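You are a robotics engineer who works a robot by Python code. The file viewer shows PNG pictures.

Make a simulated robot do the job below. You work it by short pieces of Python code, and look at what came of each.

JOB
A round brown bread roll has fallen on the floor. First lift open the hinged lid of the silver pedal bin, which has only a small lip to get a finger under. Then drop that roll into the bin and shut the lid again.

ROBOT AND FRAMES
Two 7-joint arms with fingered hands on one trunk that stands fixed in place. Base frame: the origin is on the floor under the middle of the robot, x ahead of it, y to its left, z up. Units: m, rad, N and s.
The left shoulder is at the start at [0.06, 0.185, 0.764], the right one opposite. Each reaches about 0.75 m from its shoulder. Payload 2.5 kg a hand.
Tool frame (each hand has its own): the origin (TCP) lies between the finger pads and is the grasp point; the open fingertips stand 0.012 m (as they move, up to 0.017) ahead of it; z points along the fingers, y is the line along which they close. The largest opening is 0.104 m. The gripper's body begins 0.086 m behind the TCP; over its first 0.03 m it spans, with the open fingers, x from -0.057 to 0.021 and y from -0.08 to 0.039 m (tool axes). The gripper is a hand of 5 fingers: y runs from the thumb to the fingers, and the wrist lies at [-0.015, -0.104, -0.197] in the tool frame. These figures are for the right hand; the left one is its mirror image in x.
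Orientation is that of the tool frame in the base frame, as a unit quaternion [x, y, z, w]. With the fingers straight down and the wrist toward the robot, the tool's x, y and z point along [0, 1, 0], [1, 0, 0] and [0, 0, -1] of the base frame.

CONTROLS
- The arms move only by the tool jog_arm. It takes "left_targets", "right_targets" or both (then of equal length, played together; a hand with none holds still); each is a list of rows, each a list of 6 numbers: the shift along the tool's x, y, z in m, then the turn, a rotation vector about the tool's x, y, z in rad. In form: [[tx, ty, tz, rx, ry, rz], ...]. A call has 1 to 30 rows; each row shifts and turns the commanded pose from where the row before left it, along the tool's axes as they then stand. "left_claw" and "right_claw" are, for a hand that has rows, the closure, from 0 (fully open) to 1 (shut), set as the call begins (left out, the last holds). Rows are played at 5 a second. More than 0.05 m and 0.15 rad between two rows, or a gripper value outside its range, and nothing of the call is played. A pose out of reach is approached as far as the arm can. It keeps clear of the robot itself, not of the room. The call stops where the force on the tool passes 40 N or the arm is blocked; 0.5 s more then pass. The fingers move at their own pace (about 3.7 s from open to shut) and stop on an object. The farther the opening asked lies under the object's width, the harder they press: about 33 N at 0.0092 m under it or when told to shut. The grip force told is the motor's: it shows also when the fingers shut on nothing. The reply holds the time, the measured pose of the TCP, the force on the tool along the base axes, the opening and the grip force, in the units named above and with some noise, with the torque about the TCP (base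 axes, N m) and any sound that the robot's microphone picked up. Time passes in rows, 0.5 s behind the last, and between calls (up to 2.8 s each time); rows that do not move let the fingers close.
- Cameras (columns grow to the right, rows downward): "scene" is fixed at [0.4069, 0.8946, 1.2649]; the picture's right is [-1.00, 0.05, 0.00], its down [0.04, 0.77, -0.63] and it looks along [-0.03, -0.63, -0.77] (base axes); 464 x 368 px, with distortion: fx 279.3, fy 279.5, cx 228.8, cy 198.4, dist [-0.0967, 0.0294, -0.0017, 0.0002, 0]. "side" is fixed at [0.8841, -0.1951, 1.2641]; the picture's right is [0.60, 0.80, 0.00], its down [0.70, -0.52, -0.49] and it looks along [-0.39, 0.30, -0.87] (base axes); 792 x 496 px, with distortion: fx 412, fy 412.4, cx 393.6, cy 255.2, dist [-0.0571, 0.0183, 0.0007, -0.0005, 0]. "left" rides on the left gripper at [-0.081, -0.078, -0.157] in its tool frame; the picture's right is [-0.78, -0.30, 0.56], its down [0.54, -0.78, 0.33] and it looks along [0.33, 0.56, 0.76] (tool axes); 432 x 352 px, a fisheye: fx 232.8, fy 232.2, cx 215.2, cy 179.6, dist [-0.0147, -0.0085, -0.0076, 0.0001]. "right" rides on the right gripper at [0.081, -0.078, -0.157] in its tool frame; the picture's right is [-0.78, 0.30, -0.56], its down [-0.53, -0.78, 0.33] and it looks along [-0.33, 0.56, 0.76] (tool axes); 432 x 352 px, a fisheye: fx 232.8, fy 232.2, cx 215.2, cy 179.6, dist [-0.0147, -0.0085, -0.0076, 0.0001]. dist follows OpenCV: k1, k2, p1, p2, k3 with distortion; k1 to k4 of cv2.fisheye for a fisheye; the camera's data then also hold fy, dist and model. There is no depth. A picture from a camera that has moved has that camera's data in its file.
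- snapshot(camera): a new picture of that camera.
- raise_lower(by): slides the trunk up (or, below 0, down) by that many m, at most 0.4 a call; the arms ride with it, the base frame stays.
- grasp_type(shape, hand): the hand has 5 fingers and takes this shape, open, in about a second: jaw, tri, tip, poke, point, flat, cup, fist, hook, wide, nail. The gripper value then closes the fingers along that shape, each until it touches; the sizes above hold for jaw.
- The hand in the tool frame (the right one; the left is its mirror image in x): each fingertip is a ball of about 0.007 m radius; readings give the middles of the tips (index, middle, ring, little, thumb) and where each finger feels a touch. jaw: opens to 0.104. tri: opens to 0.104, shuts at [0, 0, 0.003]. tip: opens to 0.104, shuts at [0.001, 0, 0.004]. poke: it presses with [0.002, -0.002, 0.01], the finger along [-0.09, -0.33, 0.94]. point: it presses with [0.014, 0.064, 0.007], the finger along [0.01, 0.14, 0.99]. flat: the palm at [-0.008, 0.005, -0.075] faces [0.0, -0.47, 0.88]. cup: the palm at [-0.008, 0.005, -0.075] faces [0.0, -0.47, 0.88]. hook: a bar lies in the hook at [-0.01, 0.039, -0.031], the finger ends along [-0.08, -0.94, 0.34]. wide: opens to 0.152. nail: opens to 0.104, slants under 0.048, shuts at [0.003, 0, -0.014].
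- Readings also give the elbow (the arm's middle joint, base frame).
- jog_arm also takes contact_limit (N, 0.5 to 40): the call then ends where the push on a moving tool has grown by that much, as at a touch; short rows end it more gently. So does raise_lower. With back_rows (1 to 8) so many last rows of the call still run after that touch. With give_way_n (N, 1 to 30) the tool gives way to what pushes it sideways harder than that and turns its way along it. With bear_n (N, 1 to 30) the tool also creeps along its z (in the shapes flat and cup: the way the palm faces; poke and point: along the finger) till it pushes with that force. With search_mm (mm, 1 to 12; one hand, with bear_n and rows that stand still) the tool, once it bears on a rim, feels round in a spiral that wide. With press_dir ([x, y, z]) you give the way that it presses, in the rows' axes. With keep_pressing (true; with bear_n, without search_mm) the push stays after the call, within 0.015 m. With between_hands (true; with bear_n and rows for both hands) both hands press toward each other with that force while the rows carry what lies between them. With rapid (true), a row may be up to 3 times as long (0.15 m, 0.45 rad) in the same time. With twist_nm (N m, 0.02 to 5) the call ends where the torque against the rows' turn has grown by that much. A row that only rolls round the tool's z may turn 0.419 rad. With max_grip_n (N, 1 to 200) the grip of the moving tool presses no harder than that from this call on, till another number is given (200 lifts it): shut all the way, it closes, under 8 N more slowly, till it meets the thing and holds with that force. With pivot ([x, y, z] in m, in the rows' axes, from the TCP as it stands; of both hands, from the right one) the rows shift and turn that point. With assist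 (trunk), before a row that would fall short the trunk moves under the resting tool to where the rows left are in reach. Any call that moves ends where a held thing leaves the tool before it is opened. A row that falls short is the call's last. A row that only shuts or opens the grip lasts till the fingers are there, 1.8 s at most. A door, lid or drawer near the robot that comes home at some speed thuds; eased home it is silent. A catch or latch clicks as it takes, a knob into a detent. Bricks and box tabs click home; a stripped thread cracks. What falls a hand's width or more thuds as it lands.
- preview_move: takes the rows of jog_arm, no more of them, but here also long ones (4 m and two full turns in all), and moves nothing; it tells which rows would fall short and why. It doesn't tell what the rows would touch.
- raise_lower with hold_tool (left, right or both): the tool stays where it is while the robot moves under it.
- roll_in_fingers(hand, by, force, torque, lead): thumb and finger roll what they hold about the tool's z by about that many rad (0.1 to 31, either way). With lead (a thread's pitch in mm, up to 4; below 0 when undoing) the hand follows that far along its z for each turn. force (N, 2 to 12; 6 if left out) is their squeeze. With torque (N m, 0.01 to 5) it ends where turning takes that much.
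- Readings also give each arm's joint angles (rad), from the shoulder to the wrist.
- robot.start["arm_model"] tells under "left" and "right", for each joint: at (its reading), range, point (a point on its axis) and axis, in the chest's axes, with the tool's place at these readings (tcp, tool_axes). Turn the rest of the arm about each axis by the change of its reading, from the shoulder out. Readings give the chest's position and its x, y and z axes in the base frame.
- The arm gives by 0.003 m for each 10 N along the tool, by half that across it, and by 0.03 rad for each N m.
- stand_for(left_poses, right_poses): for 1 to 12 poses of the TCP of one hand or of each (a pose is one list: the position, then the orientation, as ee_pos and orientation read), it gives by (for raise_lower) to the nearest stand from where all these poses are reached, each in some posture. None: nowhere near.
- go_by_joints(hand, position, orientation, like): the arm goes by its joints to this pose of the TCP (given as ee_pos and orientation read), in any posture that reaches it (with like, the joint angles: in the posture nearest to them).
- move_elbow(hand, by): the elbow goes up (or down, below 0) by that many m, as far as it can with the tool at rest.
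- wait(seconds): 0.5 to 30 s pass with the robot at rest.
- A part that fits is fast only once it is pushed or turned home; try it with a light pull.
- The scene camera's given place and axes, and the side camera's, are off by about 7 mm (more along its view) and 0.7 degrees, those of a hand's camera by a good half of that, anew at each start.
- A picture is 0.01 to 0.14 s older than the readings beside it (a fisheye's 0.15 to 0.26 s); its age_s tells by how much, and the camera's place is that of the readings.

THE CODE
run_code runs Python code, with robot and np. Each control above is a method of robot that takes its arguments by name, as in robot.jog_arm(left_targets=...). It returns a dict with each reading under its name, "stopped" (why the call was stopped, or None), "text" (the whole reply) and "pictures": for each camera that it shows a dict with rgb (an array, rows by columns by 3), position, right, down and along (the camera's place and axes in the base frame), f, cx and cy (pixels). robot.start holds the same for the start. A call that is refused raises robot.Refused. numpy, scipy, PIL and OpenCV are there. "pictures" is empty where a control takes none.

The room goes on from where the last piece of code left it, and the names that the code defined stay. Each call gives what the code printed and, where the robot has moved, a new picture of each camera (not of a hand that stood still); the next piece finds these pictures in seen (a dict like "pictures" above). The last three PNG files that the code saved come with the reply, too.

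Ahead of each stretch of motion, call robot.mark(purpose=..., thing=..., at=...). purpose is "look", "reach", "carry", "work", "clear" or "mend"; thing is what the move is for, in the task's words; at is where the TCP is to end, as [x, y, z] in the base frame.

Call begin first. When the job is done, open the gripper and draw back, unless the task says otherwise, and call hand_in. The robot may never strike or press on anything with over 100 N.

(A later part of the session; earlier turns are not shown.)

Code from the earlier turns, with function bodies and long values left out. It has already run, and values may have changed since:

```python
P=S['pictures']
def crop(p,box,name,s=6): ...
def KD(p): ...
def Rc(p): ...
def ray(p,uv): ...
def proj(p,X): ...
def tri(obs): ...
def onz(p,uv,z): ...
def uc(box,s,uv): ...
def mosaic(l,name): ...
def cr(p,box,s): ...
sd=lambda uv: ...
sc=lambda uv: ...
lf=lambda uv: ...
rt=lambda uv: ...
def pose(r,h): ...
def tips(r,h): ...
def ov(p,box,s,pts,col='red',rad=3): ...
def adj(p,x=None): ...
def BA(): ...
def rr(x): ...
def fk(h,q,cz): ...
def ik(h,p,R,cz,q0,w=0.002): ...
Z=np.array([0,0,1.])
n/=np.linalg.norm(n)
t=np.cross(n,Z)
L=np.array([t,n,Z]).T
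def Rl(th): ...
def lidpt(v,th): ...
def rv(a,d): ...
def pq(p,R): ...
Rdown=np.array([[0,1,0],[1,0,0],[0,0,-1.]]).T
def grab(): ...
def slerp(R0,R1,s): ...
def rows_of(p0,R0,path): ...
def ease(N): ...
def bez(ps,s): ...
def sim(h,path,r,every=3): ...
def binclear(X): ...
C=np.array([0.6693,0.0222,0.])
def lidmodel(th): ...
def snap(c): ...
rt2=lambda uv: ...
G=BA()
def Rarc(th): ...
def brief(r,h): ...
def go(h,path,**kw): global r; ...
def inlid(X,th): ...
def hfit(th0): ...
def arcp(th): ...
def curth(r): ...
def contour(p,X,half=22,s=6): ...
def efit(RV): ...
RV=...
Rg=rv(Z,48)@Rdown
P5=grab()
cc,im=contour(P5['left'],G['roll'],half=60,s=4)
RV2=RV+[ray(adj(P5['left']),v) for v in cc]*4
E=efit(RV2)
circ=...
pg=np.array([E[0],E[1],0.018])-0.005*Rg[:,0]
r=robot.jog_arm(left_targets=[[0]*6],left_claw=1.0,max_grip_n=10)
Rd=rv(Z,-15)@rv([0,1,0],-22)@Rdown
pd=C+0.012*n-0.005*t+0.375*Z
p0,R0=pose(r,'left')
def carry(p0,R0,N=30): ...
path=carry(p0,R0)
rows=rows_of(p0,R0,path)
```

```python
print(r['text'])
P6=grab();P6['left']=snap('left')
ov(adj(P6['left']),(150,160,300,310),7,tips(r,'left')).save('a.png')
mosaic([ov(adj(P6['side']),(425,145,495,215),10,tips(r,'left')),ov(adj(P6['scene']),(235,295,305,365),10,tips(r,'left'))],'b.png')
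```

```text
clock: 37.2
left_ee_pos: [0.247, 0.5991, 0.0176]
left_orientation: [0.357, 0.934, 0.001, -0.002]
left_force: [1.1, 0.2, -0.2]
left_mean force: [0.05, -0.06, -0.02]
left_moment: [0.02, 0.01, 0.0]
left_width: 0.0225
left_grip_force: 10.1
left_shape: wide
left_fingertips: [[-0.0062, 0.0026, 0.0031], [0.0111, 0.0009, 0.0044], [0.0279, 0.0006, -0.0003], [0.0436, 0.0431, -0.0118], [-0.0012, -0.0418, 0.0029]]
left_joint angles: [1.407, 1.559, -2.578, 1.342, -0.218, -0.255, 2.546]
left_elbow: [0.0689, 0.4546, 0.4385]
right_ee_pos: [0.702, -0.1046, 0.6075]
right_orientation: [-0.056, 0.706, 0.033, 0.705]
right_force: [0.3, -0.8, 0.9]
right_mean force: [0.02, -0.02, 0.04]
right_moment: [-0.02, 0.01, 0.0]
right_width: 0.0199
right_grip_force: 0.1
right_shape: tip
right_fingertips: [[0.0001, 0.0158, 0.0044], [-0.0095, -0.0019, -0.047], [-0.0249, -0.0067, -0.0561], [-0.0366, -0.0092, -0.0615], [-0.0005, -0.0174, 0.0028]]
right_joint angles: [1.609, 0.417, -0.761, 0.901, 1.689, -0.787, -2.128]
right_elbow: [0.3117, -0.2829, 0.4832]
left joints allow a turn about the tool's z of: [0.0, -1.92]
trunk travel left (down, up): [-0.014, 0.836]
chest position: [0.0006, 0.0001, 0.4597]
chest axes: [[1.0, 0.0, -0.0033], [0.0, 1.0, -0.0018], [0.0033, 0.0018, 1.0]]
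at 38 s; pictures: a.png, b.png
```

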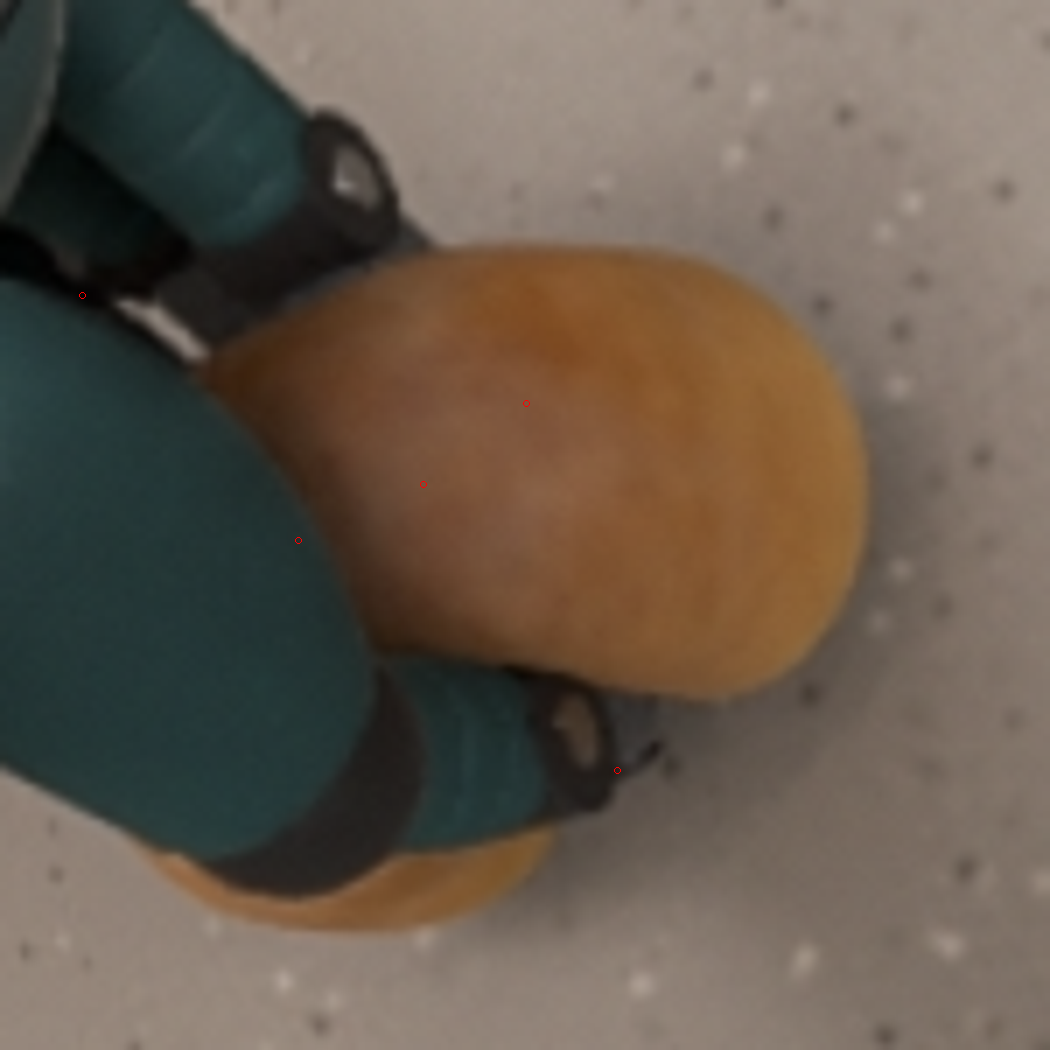

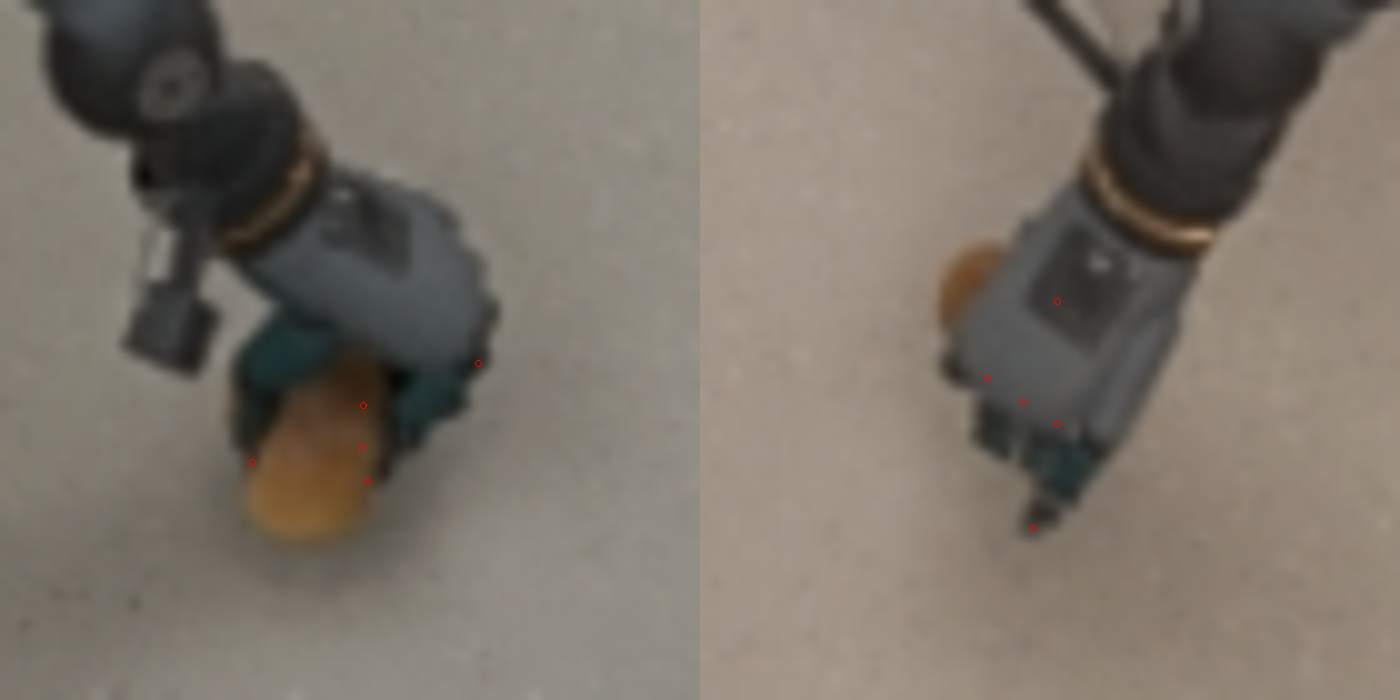

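```python
def carry(p0,R0,c1,c2,Rd,pw=1,N=30):
    return [(bez([p0,p0+c1,c2,pd+[-0.04,0.11,0.14],pd],s),slerp(R0,Rd,np.clip((s-0.03)/0.97,0,1)**pw)) for s in ease(N)]
opts=[]
for c1,c2 in (([0.01,0.02,0.18],[0.50,0.54,0.40]),([0.03,0.02,0.14],[0.58,0.55,0.38])):
  for yaw,tilt in ((-15,22),(0,30)):
    Rd=rv(Z,yaw)@rv([0,1,0],-tilt)@Rdown
    path=carry(p0,R0,np.array(c1),c2,Rd);rows=rows_of(p0,R0,path);opts.append(path)
    print(c1,c2,yaw,tilt,np.linalg.norm(np.array(rows)[:,:3],axis=1).max().round(3),[(round(float(np.hypot(*(p-C)[:2])),3),round(float(p[2]),3)) for p,R in path[19:26]])
    sim('left',path,r,10)
    print(robot.preview_move(left_targets=rows)['text'].split('\n')[0])
```

```text
[0.01, 0.02, 0.18] [0.5, 0.54, 0.4] -15 22 0.046 [(0.25, 0.424), (0.212, 0.429), (0.176, 0.431), (0.143, 0.43), (0.113, 0.426), (0.088, 0.421), (0.066, 0.413)]
0 [0.248 0.6   0.031] [ 1.34  1.63 -2.43  1.38  0.03 -0.24  2.22] 0.0 el [0.055 0.454 0.444] wr [0.168 0.532 0.228]
10 [0.367 0.538 0.254] [ 0.38  2.04 -0.94  1.77  1.42 -0.33  0.75] 0.0 el [0.031 0.432 0.562] wr [0.245 0.498 0.438]
20 [0.588 0.218 0.429] [-0.56  2.56  0.47  1.59  1.67 -0.52  0.96] 0.0 el [0.198 0.325 0.644] wr [0.431 0.235 0.588]
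29 [0.66  0.031 0.375] [-1.15  2.57  1.15  1.53  1.02 -0.61  1.13] 0.055 el [0.28  0.316 0.548] wr [0.46  0.137 0.515]
every row is in reach
[0.01, 0.02, 0.18] [0.5, 0.54, 0.4] 0 30 0.046 [(0.25, 0.424), (0.212, 0.429), (0.176, 0.431), (0.143, 0.43), (0.113, 0.426), (0.088, 0.421), (0.066, 0.413)]
0 [0.248 0.6   0.031] [ 1.34  1.63 -2.43  1.38  0.03 -0.24  2.22] 0.0 el [0.055 0.454 0.444] wr [0.168 0.532 0.228]
10 [0.367 0.538 0.254] [ 0.7   1.97 -1.11  1.84  1.09 -0.5   1.  ] 0.0 el [0.01  0.44  0.531] wr [0.242 0.483 0.432]
20 [0.588 0.218 0.429] [ 1.35  0.73 -0.83  1.72  0.61 -1.54  0.86] 0.0 el [0.27  0.353 0.426] wr [0.416 0.201 0.571]
29 [0.66  0.031 0.375] [ 1.34  0.25 -1.06  1.36  0.29 -1.23  0.96] 0.0 el [0.322 0.235 0.407] wr [0.471 0.046 0.494]
every row is in reach
[0.03, 0.02, 0.14] [0.58, 0.55, 0.38] -15 22 0.046 [(0.245, 0.416), (0.207, 0.423), (0.172, 0.426), (0.14, 0.427), (0.111, 0.424), (0.086, 0.419), (0.065, 0.412)]
0 [0.25  0.6   0.028] [ 1.38  1.61 -2.47  1.37 -0.01 -0.24  2.27] 0.0 el [0.06  0.454 0.443] wr [0.169 0.532 0.225]
10 [0.398 0.541 0.233] [ 0.96  1.78 -1.25  1.65  1.25 -0.6   0.66] 0.0 el [0.035 0.452 0.484] wr [0.276 0.501 0.416]
20 [0.606 0.22  0.423] [ 1.52  0.79 -1.02  1.5   0.94 -1.31  0.66] 0.0 el [0.264 0.363 0.459] wr [0.449 0.237 0.582]
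29 [0.66  0.031 0.375] [ 1.47  0.34 -1.15  1.23  0.77 -1.03  0.64] 0.0 el [0.321 0.256 0.44 ] wr [0.499 0.09  0.519]
every row is in reach
[0.03, 0.02, 0.14] [0.58, 0.55, 0.38] 0 30 0.046 [(0.245, 0.416), (0.207, 0.423), (0.172, 0.426), (0.14, 0.427), (0.111, 0.424), (0.086, 0.419), (0.065, 0.412)]
0 [0.25  0.6   0.028] [ 1.38  1.61 -2.47  1.37 -0.01 -0.24  2.27] 0.0 el [0.06  0.454 0.443] wr [0.169 0.532 0.225]
10 [0.398 0.541 0.233] [ 1.05  1.78 -1.34  1.72  1.03 -0.63  0.92] 0.0 el [0.03  0.452 0.481] wr [0.273 0.486 0.41 ]
20 [0.606 0.22  0.423] [ 1.53  0.79 -1.12  1.64  0.72 -1.38  0.97] 0.0 el [0.264 0.363 0.46 ] wr [0.434 0.203 0.565]
29 [0.66  0.031 0.375] [ 1.47  0.31 -1.29  1.36  0.41 -1.18  1.11] 0.0 el [0.323 0.248 0.439] wr [0.471 0.046 0.494]
every row is in reach
at 38 s; pictures: scene, side
```

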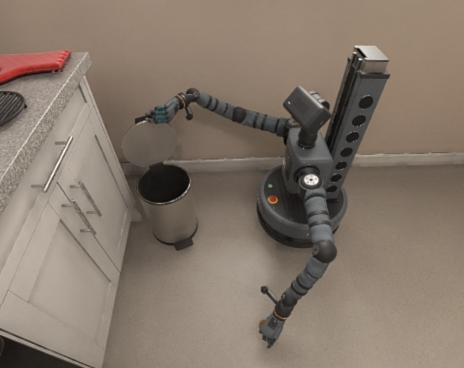

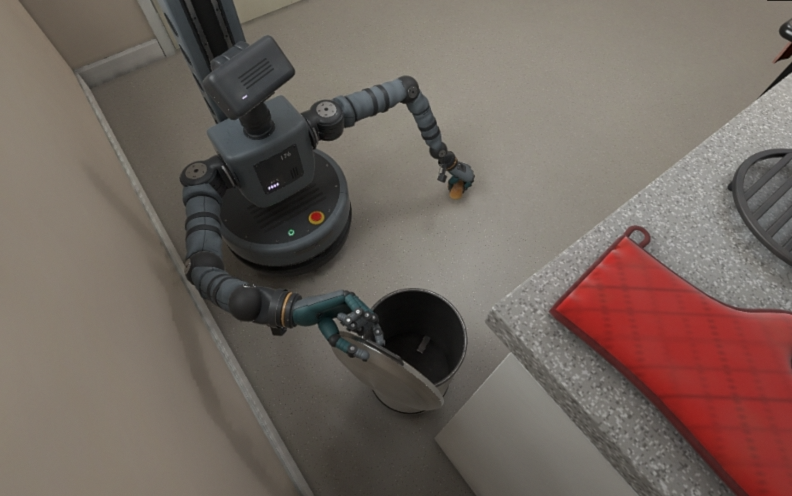

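```python
cpath=opts[2];Rd=cpath[-1][1]
robot.mark(purpose="carry",thing="bread roll",at=[float(v) for v in pd])
go('left',cpath[:5],max_grip_n=7)
```

```text
clock: 39.2
left_ee_pos: [0.2816, 0.6012, 0.09]
left_orientation: [0.401, 0.916, 0.014, 0.012]
left_force: [1.2, -0.8, -0.4]
left_moment: [0.01, -0.02, 0.03]
left_width: 0.0104
left_grip_force: 6.8
left_shape: wide
left_fingertips: [[-0.006, -0.0035, 0.0018], [0.011, -0.0013, 0.004], [0.0279, 0.0006, -0.0003], [0.0436, 0.0431, -0.0118], [-0.0016, -0.032, 0.003]]
left_joint angles: [1.114, 1.754, -1.95, 1.484, 0.663, -0.244, 1.403]
left_elbow: [0.0304, 0.4536, 0.4672]
left joints allow a turn about the tool's z of: [0.175, -2.094]
trunk travel left (down, up): [-0.014, 0.836]
chest position: [0.0006, 0.0001, 0.4596]
stopped None
at 39 s; pictures: scene, left, side
```

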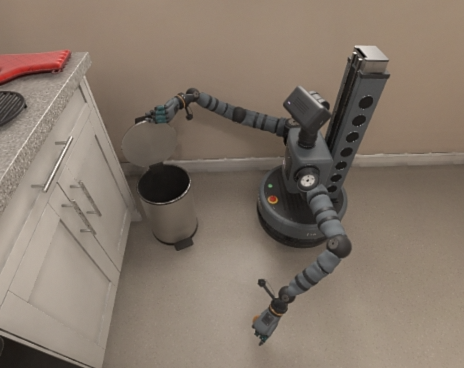

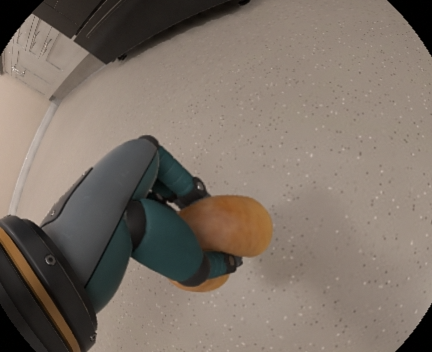

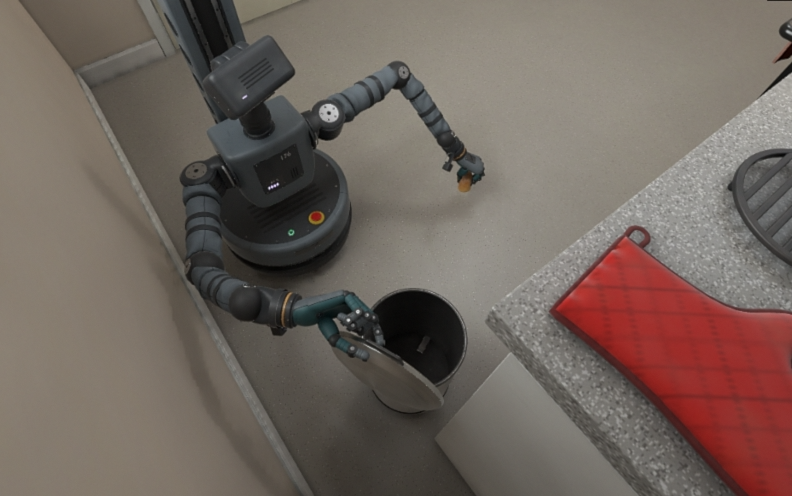

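```python
p0,R0=pose(r,'left')
pv=robot.preview_move(left_targets=rows_of(p0,R0,cpath[5:]))['text'];print(pv)
if pv.startswith('every row'):
    robot.mark(purpose="carry",thing="bread roll",at=[float(v) for v in pd])
    go('left',cpath[5:])
    print((tips(r,'left')-C)@L)
```

```text
every row is in reach
left fingertips at the last pose, as now bent (base frame): [[0.656, 0.027, 0.375], [0.663, 0.043, 0.374], [0.667, 0.059, 0.378], [0.705, 0.066, 0.405], [0.631, 0.039, 0.363]]
clock: 44.6
left_ee_pos: [0.6598, 0.0325, 0.3785]
left_orientation: [0.778, 0.598, 0.118, 0.154]
left_force: [0.5, 0.5, -0.9]
left_moment: [0.01, -0.01, 0.01]
left_width: 0.0099
left_grip_force: 7.4
left_shape: wide
left_fingertips: [[-0.0056, -0.0036, 0.0027], [0.0092, -0.002, 0.0044], [0.0274, 0.0011, 0.001], [0.0432, 0.0427, -0.0128], [-0.0016, -0.032, 0.003]]
left_joint angles: [1.419, 0.319, -1.038, 1.251, 0.709, -1.08, 0.593]
left_elbow: [0.3194, 0.2552, 0.4288]
left joints allow a turn about the tool's z of: [1.047, -1.222]
trunk travel left (down, up): [-0.014, 0.836]
chest position: [0.0026, -0.0002, 0.4588]
stopped None
[[-0.01    0.0102  0.3746]
 [ 0.0008  0.0206  0.3737]
 [ 0.0131  0.034   0.378 ]
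 [ 0.0491  0.0261  0.4066]
 [-0.0282  0.0293  0.3635]]
at 45 s; pictures: scene, left, side
```

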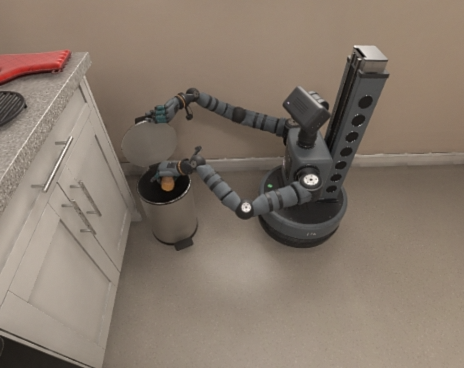

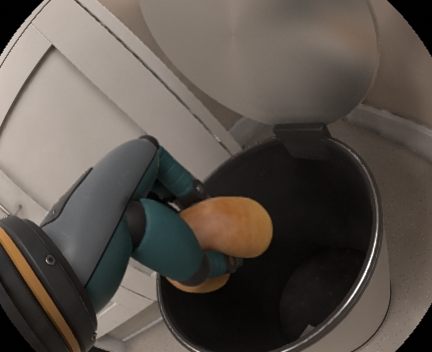

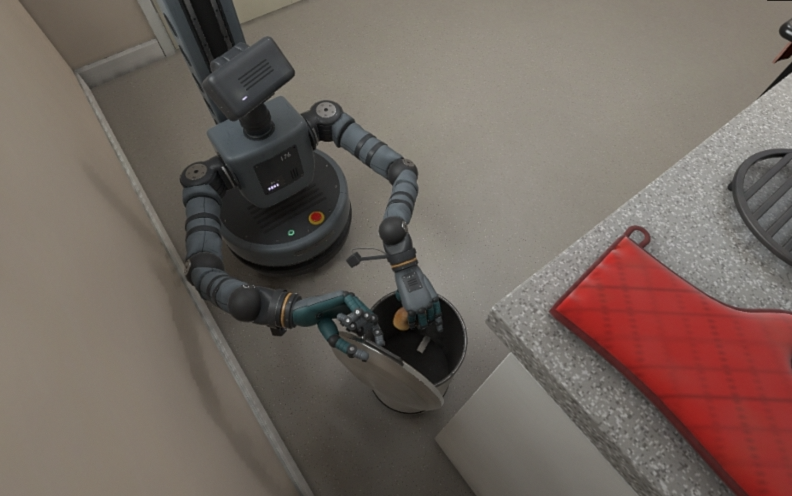

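```python
robot.mark(purpose="clear",thing="bread roll",at=[float(v) for v in pd])
r=robot.jog_arm(left_targets=[[0]*6],left_claw=0.15);brief(r,'left');print(r['stopped'])
```

```text
clock: 45.6
left_ee_pos: [0.6598, 0.0329, 0.3789]
left_orientation: [0.777, 0.598, 0.118, 0.154]
left_force: [-1.1, -0.2, 0.0]
left_mean force: [0.18, -0.32, -0.32]
left_moment: [0.0, 0.01, 0.04]
left_width: 0.1283
left_grip_force: 0.1
left_shape: wide
left_fingertips: [[-0.0061, 0.0714, -0.0049], [0.0112, 0.0721, -0.004], [0.0287, 0.0724, -0.0076], [0.0416, 0.0657, -0.026], [0.0006, -0.0724, -0.0051]]
left_joint angles: [1.421, 0.319, -1.038, 1.251, 0.709, -1.08, 0.595]
left_elbow: [0.319, 0.2558, 0.4284]
left joints allow a turn about the tool's z of: [1.047, -1.222]
trunk travel left (down, up): [-0.014, 0.836]
chest position: [0.0026, -0.0002, 0.4588]
heard: thud
None
at 46 s; pictures: scene, left, side
```

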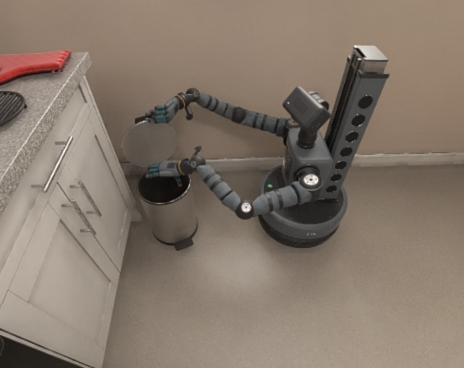

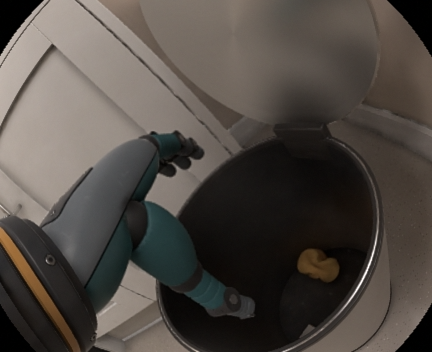

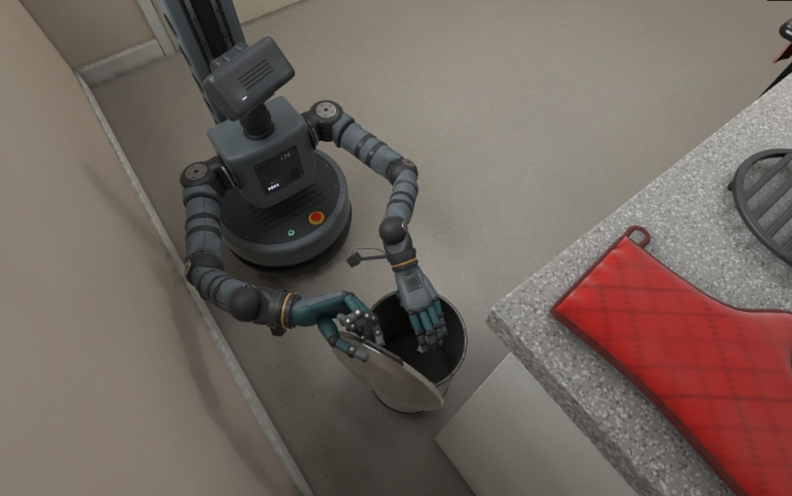

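```python
crop(snap('left'),(270,220,380,330),'a.png',6)
p0,R0=pose(r,'left');pe=np.array([0.48,0.36,0.47]);Re=rv(Z,-5)@rv([0,1,0],-12)@Rdown
path=[(bez([p0,p0+[-0.02,0.03,0.10],pe],s),slerp(R0,Re,s)) for s in ease(15)]
rows=rows_of(p0,R0,path);print(np.linalg.norm(np.array(rows)[:,:3],axis=1).max())
pv=robot.preview_move(left_targets=rows)['text'];print(pv)
if pv.startswith('every row'):
    robot.mark(purpose="clear",thing="pedal bin",at=[float(v) for v in pe])
    go('left',path,left_claw=0.0)
    if not r['stopped']:
        th=curth(r);p0,R0=pose(r,'right')
        path=[(arcp(a),Rarc(a)) for a in th+(12-th)*ease(24)]
        pv=robot.preview_move(right_targets=rows_of(p0,R0,path))['text'];print(pv)
        if pv.startswith('every row'):
            robot.mark(purpose="work",thing="shut the pedal bin's lid",at=[float(v) for v in arcp(0)])
            go('right',path);print(curth(r),inlid(tips(r,'right'),curth(r))[[0,4]])
```

```text
0.039546623897240986
every row is in reach
left fingertips at the last pose, as now bent (base frame): [[0.548, 0.348, 0.488], [0.551, 0.365, 0.487], [0.552, 0.382, 0.491], [0.543, 0.398, 0.508], [0.409, 0.366, 0.459]]
clock: 50.3
left_ee_pos: [0.4807, 0.3608, 0.4677]
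left_orientation: [0.733, 0.672, 0.068, 0.078]
left_force: [-0.2, 0.4, 0.9]
left_moment: [0.02, -0.04, -0.03]
left_width: 0.1514
left_grip_force: 0.1
left_shape: wide
left_fingertips: [[-0.0062, 0.082, -0.0151], [0.0117, 0.083, -0.0128], [0.0275, 0.0828, -0.0169], [0.0449, 0.075, -0.0343], [-0.0002, -0.0833, -0.0146]]
left_joint angles: [1.431, 1.239, -0.665, 1.634, 1.356, -1.511, 0.202]
left_elbow: [0.1605, 0.4358, 0.4637]
left joints allow a turn about the tool's z of: [1.222, -2.443]
trunk travel left (down, up): [-0.014, 0.836]
chest position: [0.001, 0.0008, 0.4619]
stopped None
every row is in reach
right fingertips at the last pose, as now bent (base frame): [[0.606, 0.135, 0.398], [0.556, 0.124, 0.418], [0.543, 0.136, 0.425], [0.534, 0.144, 0.43], [0.607, 0.128, 0.431]]
clock: 55.4
right_ee_pos: [0.6023, 0.132, 0.4132]
right_orientation: [-0.525, 0.472, -0.36, 0.61]
right_force: [0.5, 0.2, -0.7]
right_moment: [-0.05, -0.01, 0.0]
right_width: 0.0192
right_grip_force: 0.0
right_shape: tip
right_fingertips: [[0.0001, 0.0158, 0.0044], [-0.0095, -0.0019, -0.047], [-0.0249, -0.0067, -0.0561], [-0.0366, -0.0092, -0.0615], [0.0001, -0.0162, 0.0026]]
right_touch: [[0.0011, 0.0104, 0.0034], -, -, -, -]
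right_joint angles: [1.689, 0.037, -1.501, 1.333, 0.902, -1.075, -1.876]
right_elbow: [0.3279, -0.1737, 0.4919]
right joints allow a turn about the tool's z of: [2.793, -1.047]
trunk travel left (down, up): [-0.014, 0.836]
chest position: [0.0019, 0.0024, 0.4597]
stopped None
11.835138247592843 [[-0.0143  0.1338  0.3449]
 [-0.0168  0.1342  0.3768]]
at 55 s; pictures: scene, right, left, side, a.png
```

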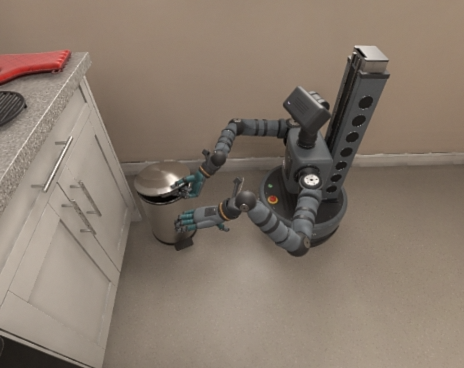

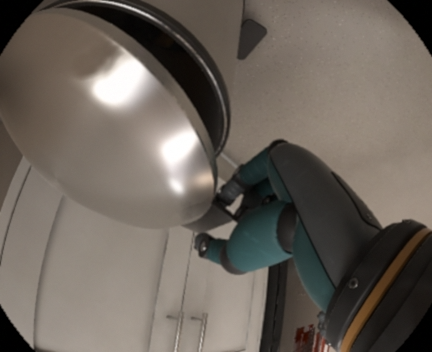

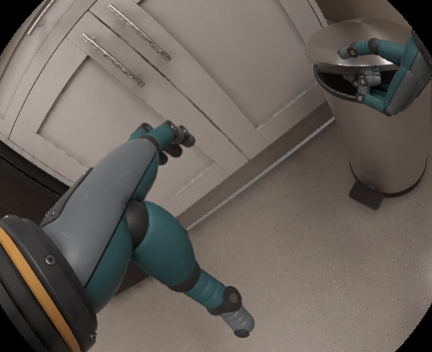

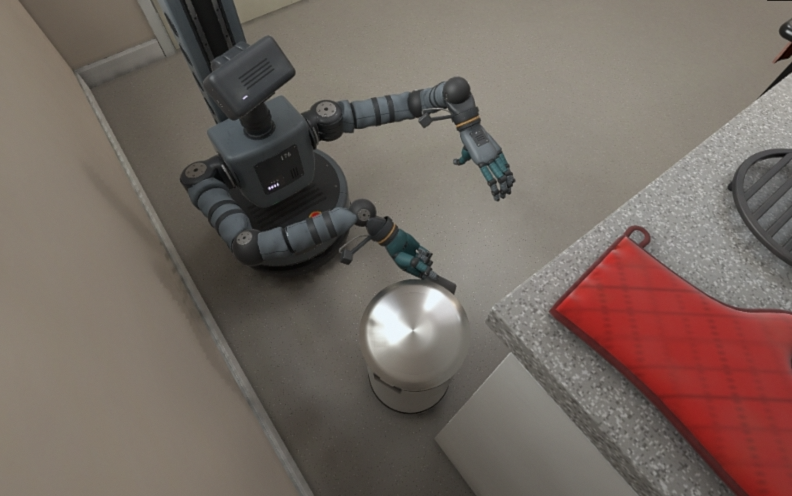

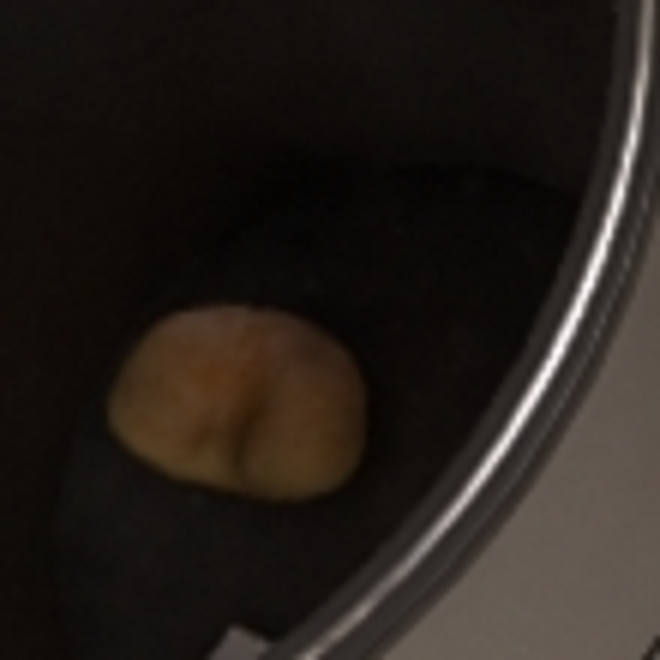

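```python
p0,R0=pose(r,'right');pe=lidpt([-0.020,0.137,0.3545],0)
robot.mark(purpose="work",thing="shut the pedal bin's lid",at=[float(v) for v in pe])
path=[(lidpt([-0.019,0.1345+0.002*min(1,(12-a)/7),0.3605],a),Rarc(a)) for a in (10,7.8,5.7,3.9,2.5,1.4,0.6,0)]+[(pe+0.003*Z,Rarc(0)),(pe,Rarc(0))]
go('right',path);print((tips(r,'right')-C)@L)
if not r['stopped'] and 'right_touch' not in r['text']:
    p0,R0=pose(r,'right');pe=p0-0.13*t+0.005*n+0.02*Z
    path=[(bez([p0,p0-0.07*t+0.004*n,pe],s),R0) for s in ease(9)]
    pv=robot.preview_move(right_targets=rows_of(p0,R0,path))['text'];print(pv)
    if pv.startswith('every row'):
        robot.mark(purpose="clear",thing="pedal bin's lid",at=[float(v) for v in pe])
        go('right',path,right_claw=0.0)
```

```text
clock: 57.9
right_ee_pos: [0.5984, 0.1407, 0.3537]
right_orientation: [-0.571, 0.415, -0.415, 0.574]
right_force: [0.1, 0.3, 0.3]
right_moment: [0.03, 0.0, -0.03]
right_width: 0.0193
right_grip_force: 0.0
right_shape: tip
right_fingertips: [[0.0001, 0.0158, 0.0044], [-0.0095, -0.0019, -0.047], [-0.0249, -0.0067, -0.0561], [-0.0366, -0.0092, -0.0615], [0.0001, -0.0162, 0.0026]]
right_joint angles: [1.593, -0.045, -1.599, 1.307, 0.735, -1.133, -1.89]
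right_elbow: [0.3291, -0.153, 0.4651]
right joints allow a turn about the tool's z of: [3.316, -0.873]
trunk travel left (down, up): [-0.014, 0.836]
chest position: [0.0019, 0.0024, 0.4598]
stopped None
[[-0.0148  0.1363  0.3379]
 [-0.0653  0.1501  0.3555]
 [-0.0731  0.1662  0.3603]
 [-0.0775  0.1783  0.3628]
 [-0.0167  0.1364  0.3699]]
every row is in reach
right fingertips at the last pose, as now bent (base frame): [[0.481, 0.095, 0.359], [0.429, 0.088, 0.378], [0.416, 0.1, 0.382], [0.407, 0.109, 0.384], [0.48, 0.095, 0.392]]
clock: 60.0
right_ee_pos: [0.4757, 0.0932, 0.3753]
right_orientation: [-0.57, 0.415, -0.415, 0.574]
right_force: [1.0, 0.3, -0.6]
right_moment: [-0.02, 0.01, -0.02]
right_width: 0.0975
right_grip_force: 0.1
right_shape: tip
right_fingertips: [[0.0001, 0.0579, 0.001], [-0.0095, -0.0019, -0.047], [-0.0249, -0.0067, -0.0561], [-0.0366, -0.0092, -0.0615], [0.0001, -0.0589, 0.0005]]
right_joint angles: [1.655, 0.154, -1.559, 1.984, 0.723, -1.518, -1.592]
right_elbow: [0.3281, -0.2029, 0.4817]
right joints allow a turn about the tool's z of: [2.269, -1.222]
trunk travel left (down, up): [-0.014, 0.836]
chest position: [0.0017, 0.0023, 0.4598]
stopped None
at 60 s; pictures: scene, right, side
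```

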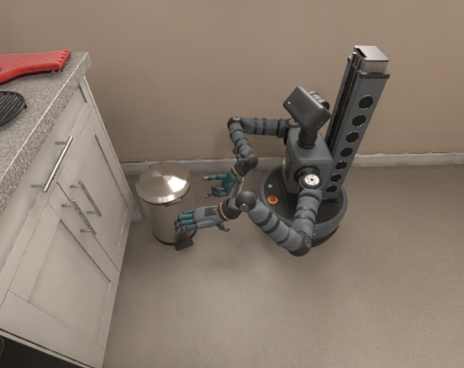

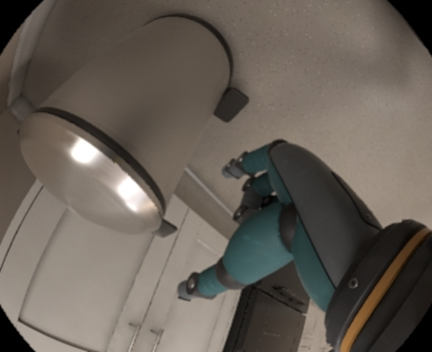

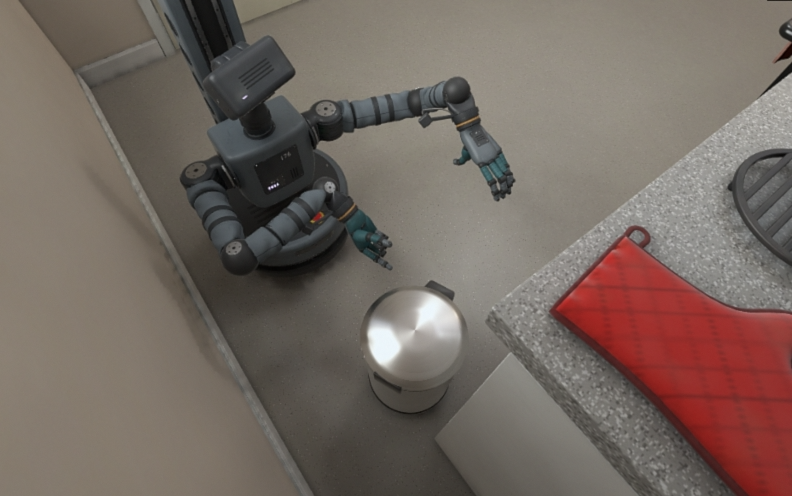

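```python
P7=grab()
mosaic([cr(P['side'],(350,270,480,420),5),cr(P7['side'],(350,270,480,420),5)],'a.png')
mosaic([cr(P['scene'],(125,150,210,255),7),cr(P7['scene'],(125,150,210,255),7)],'b.png')
ov(adj(snap('right')),(10,10,260,250),4,lidmodel(0)).save('c.png')
print(binclear(tips(r,'right')),binclear(tips(r,'left')))
```

```text
0.07927342160586406 0.24634827142892815
at 62 s; pictures: a.png, b.png, c.png
```

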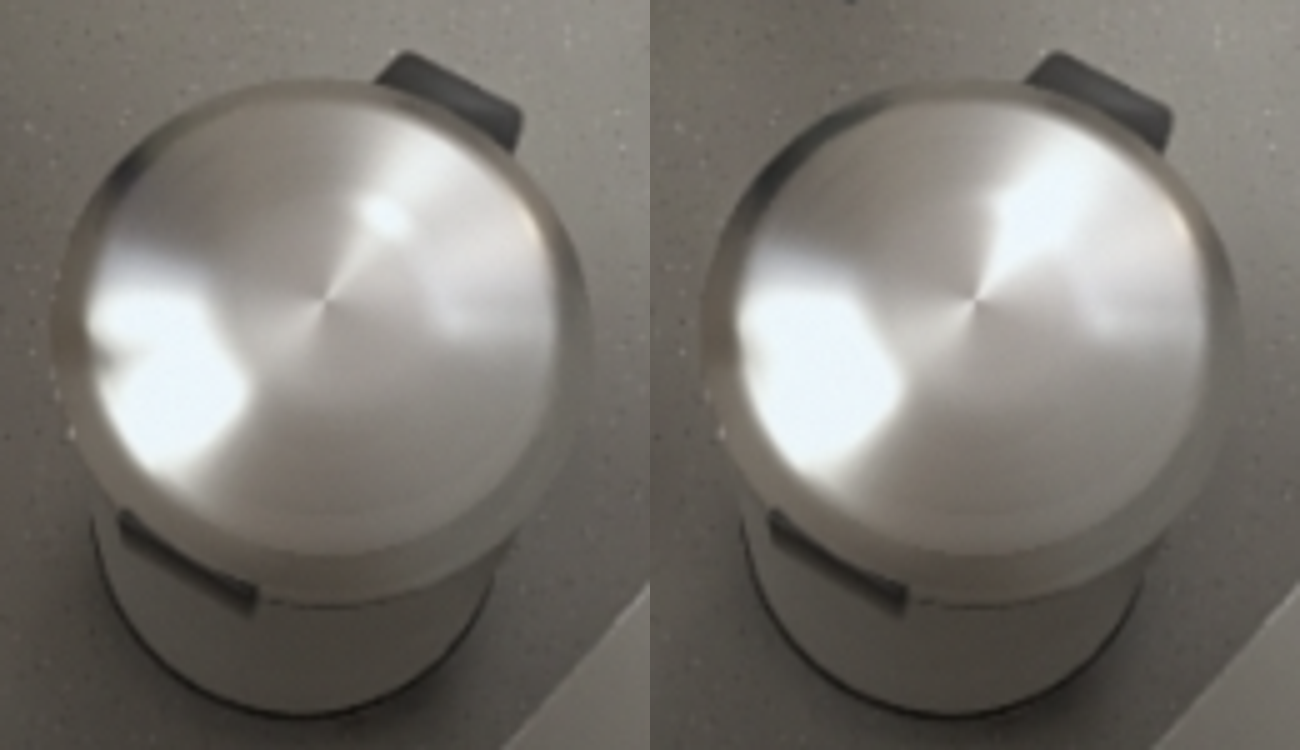

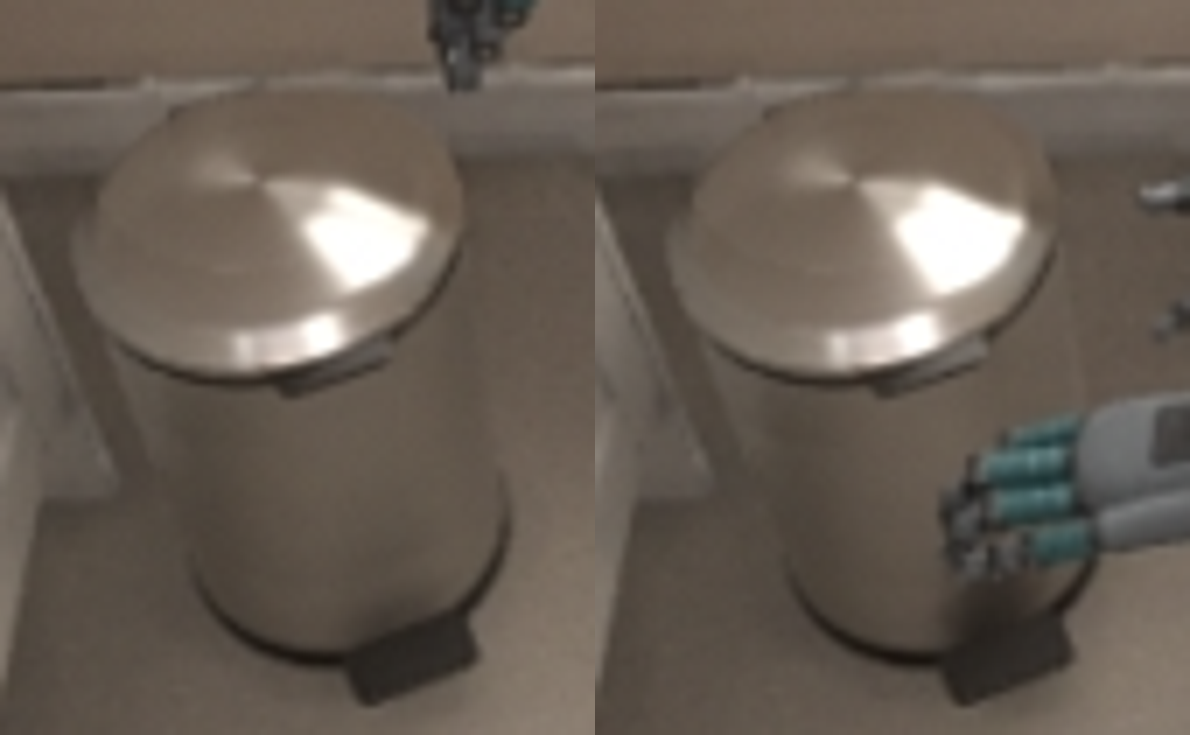

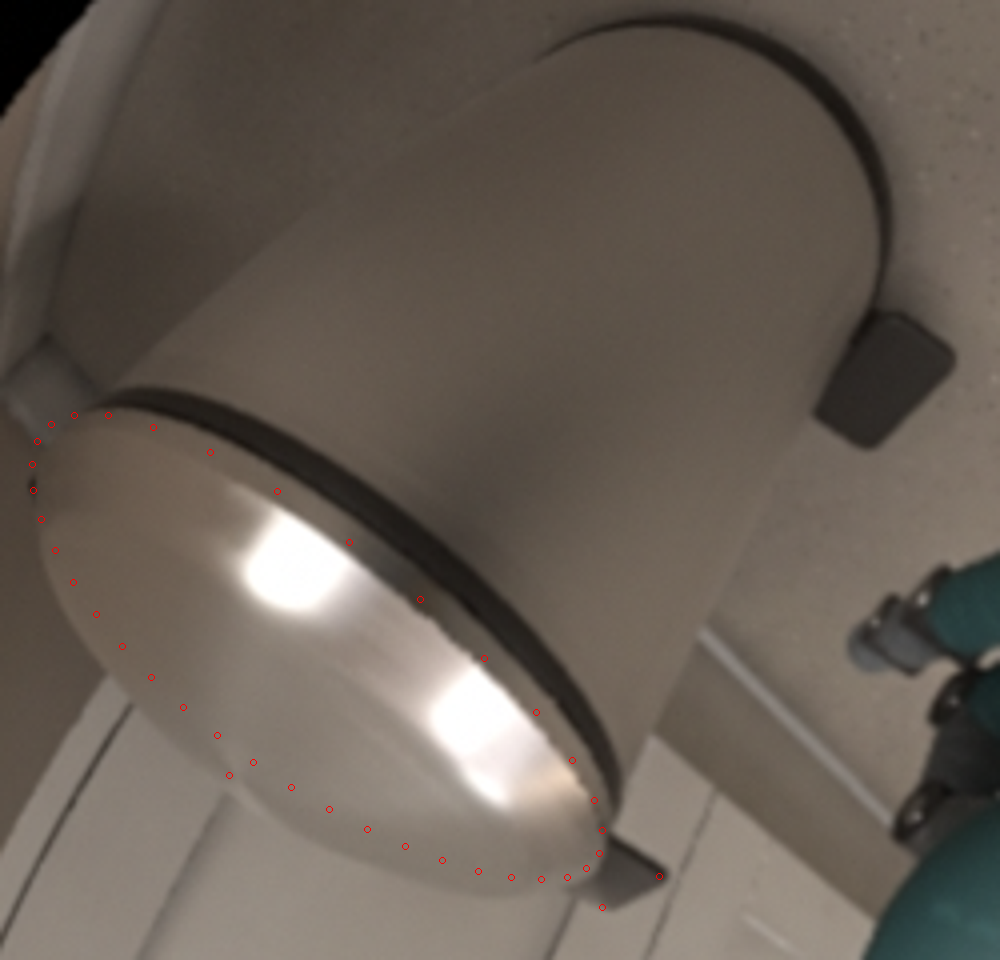

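Request:
hand_in()

```text
Handed in.
```

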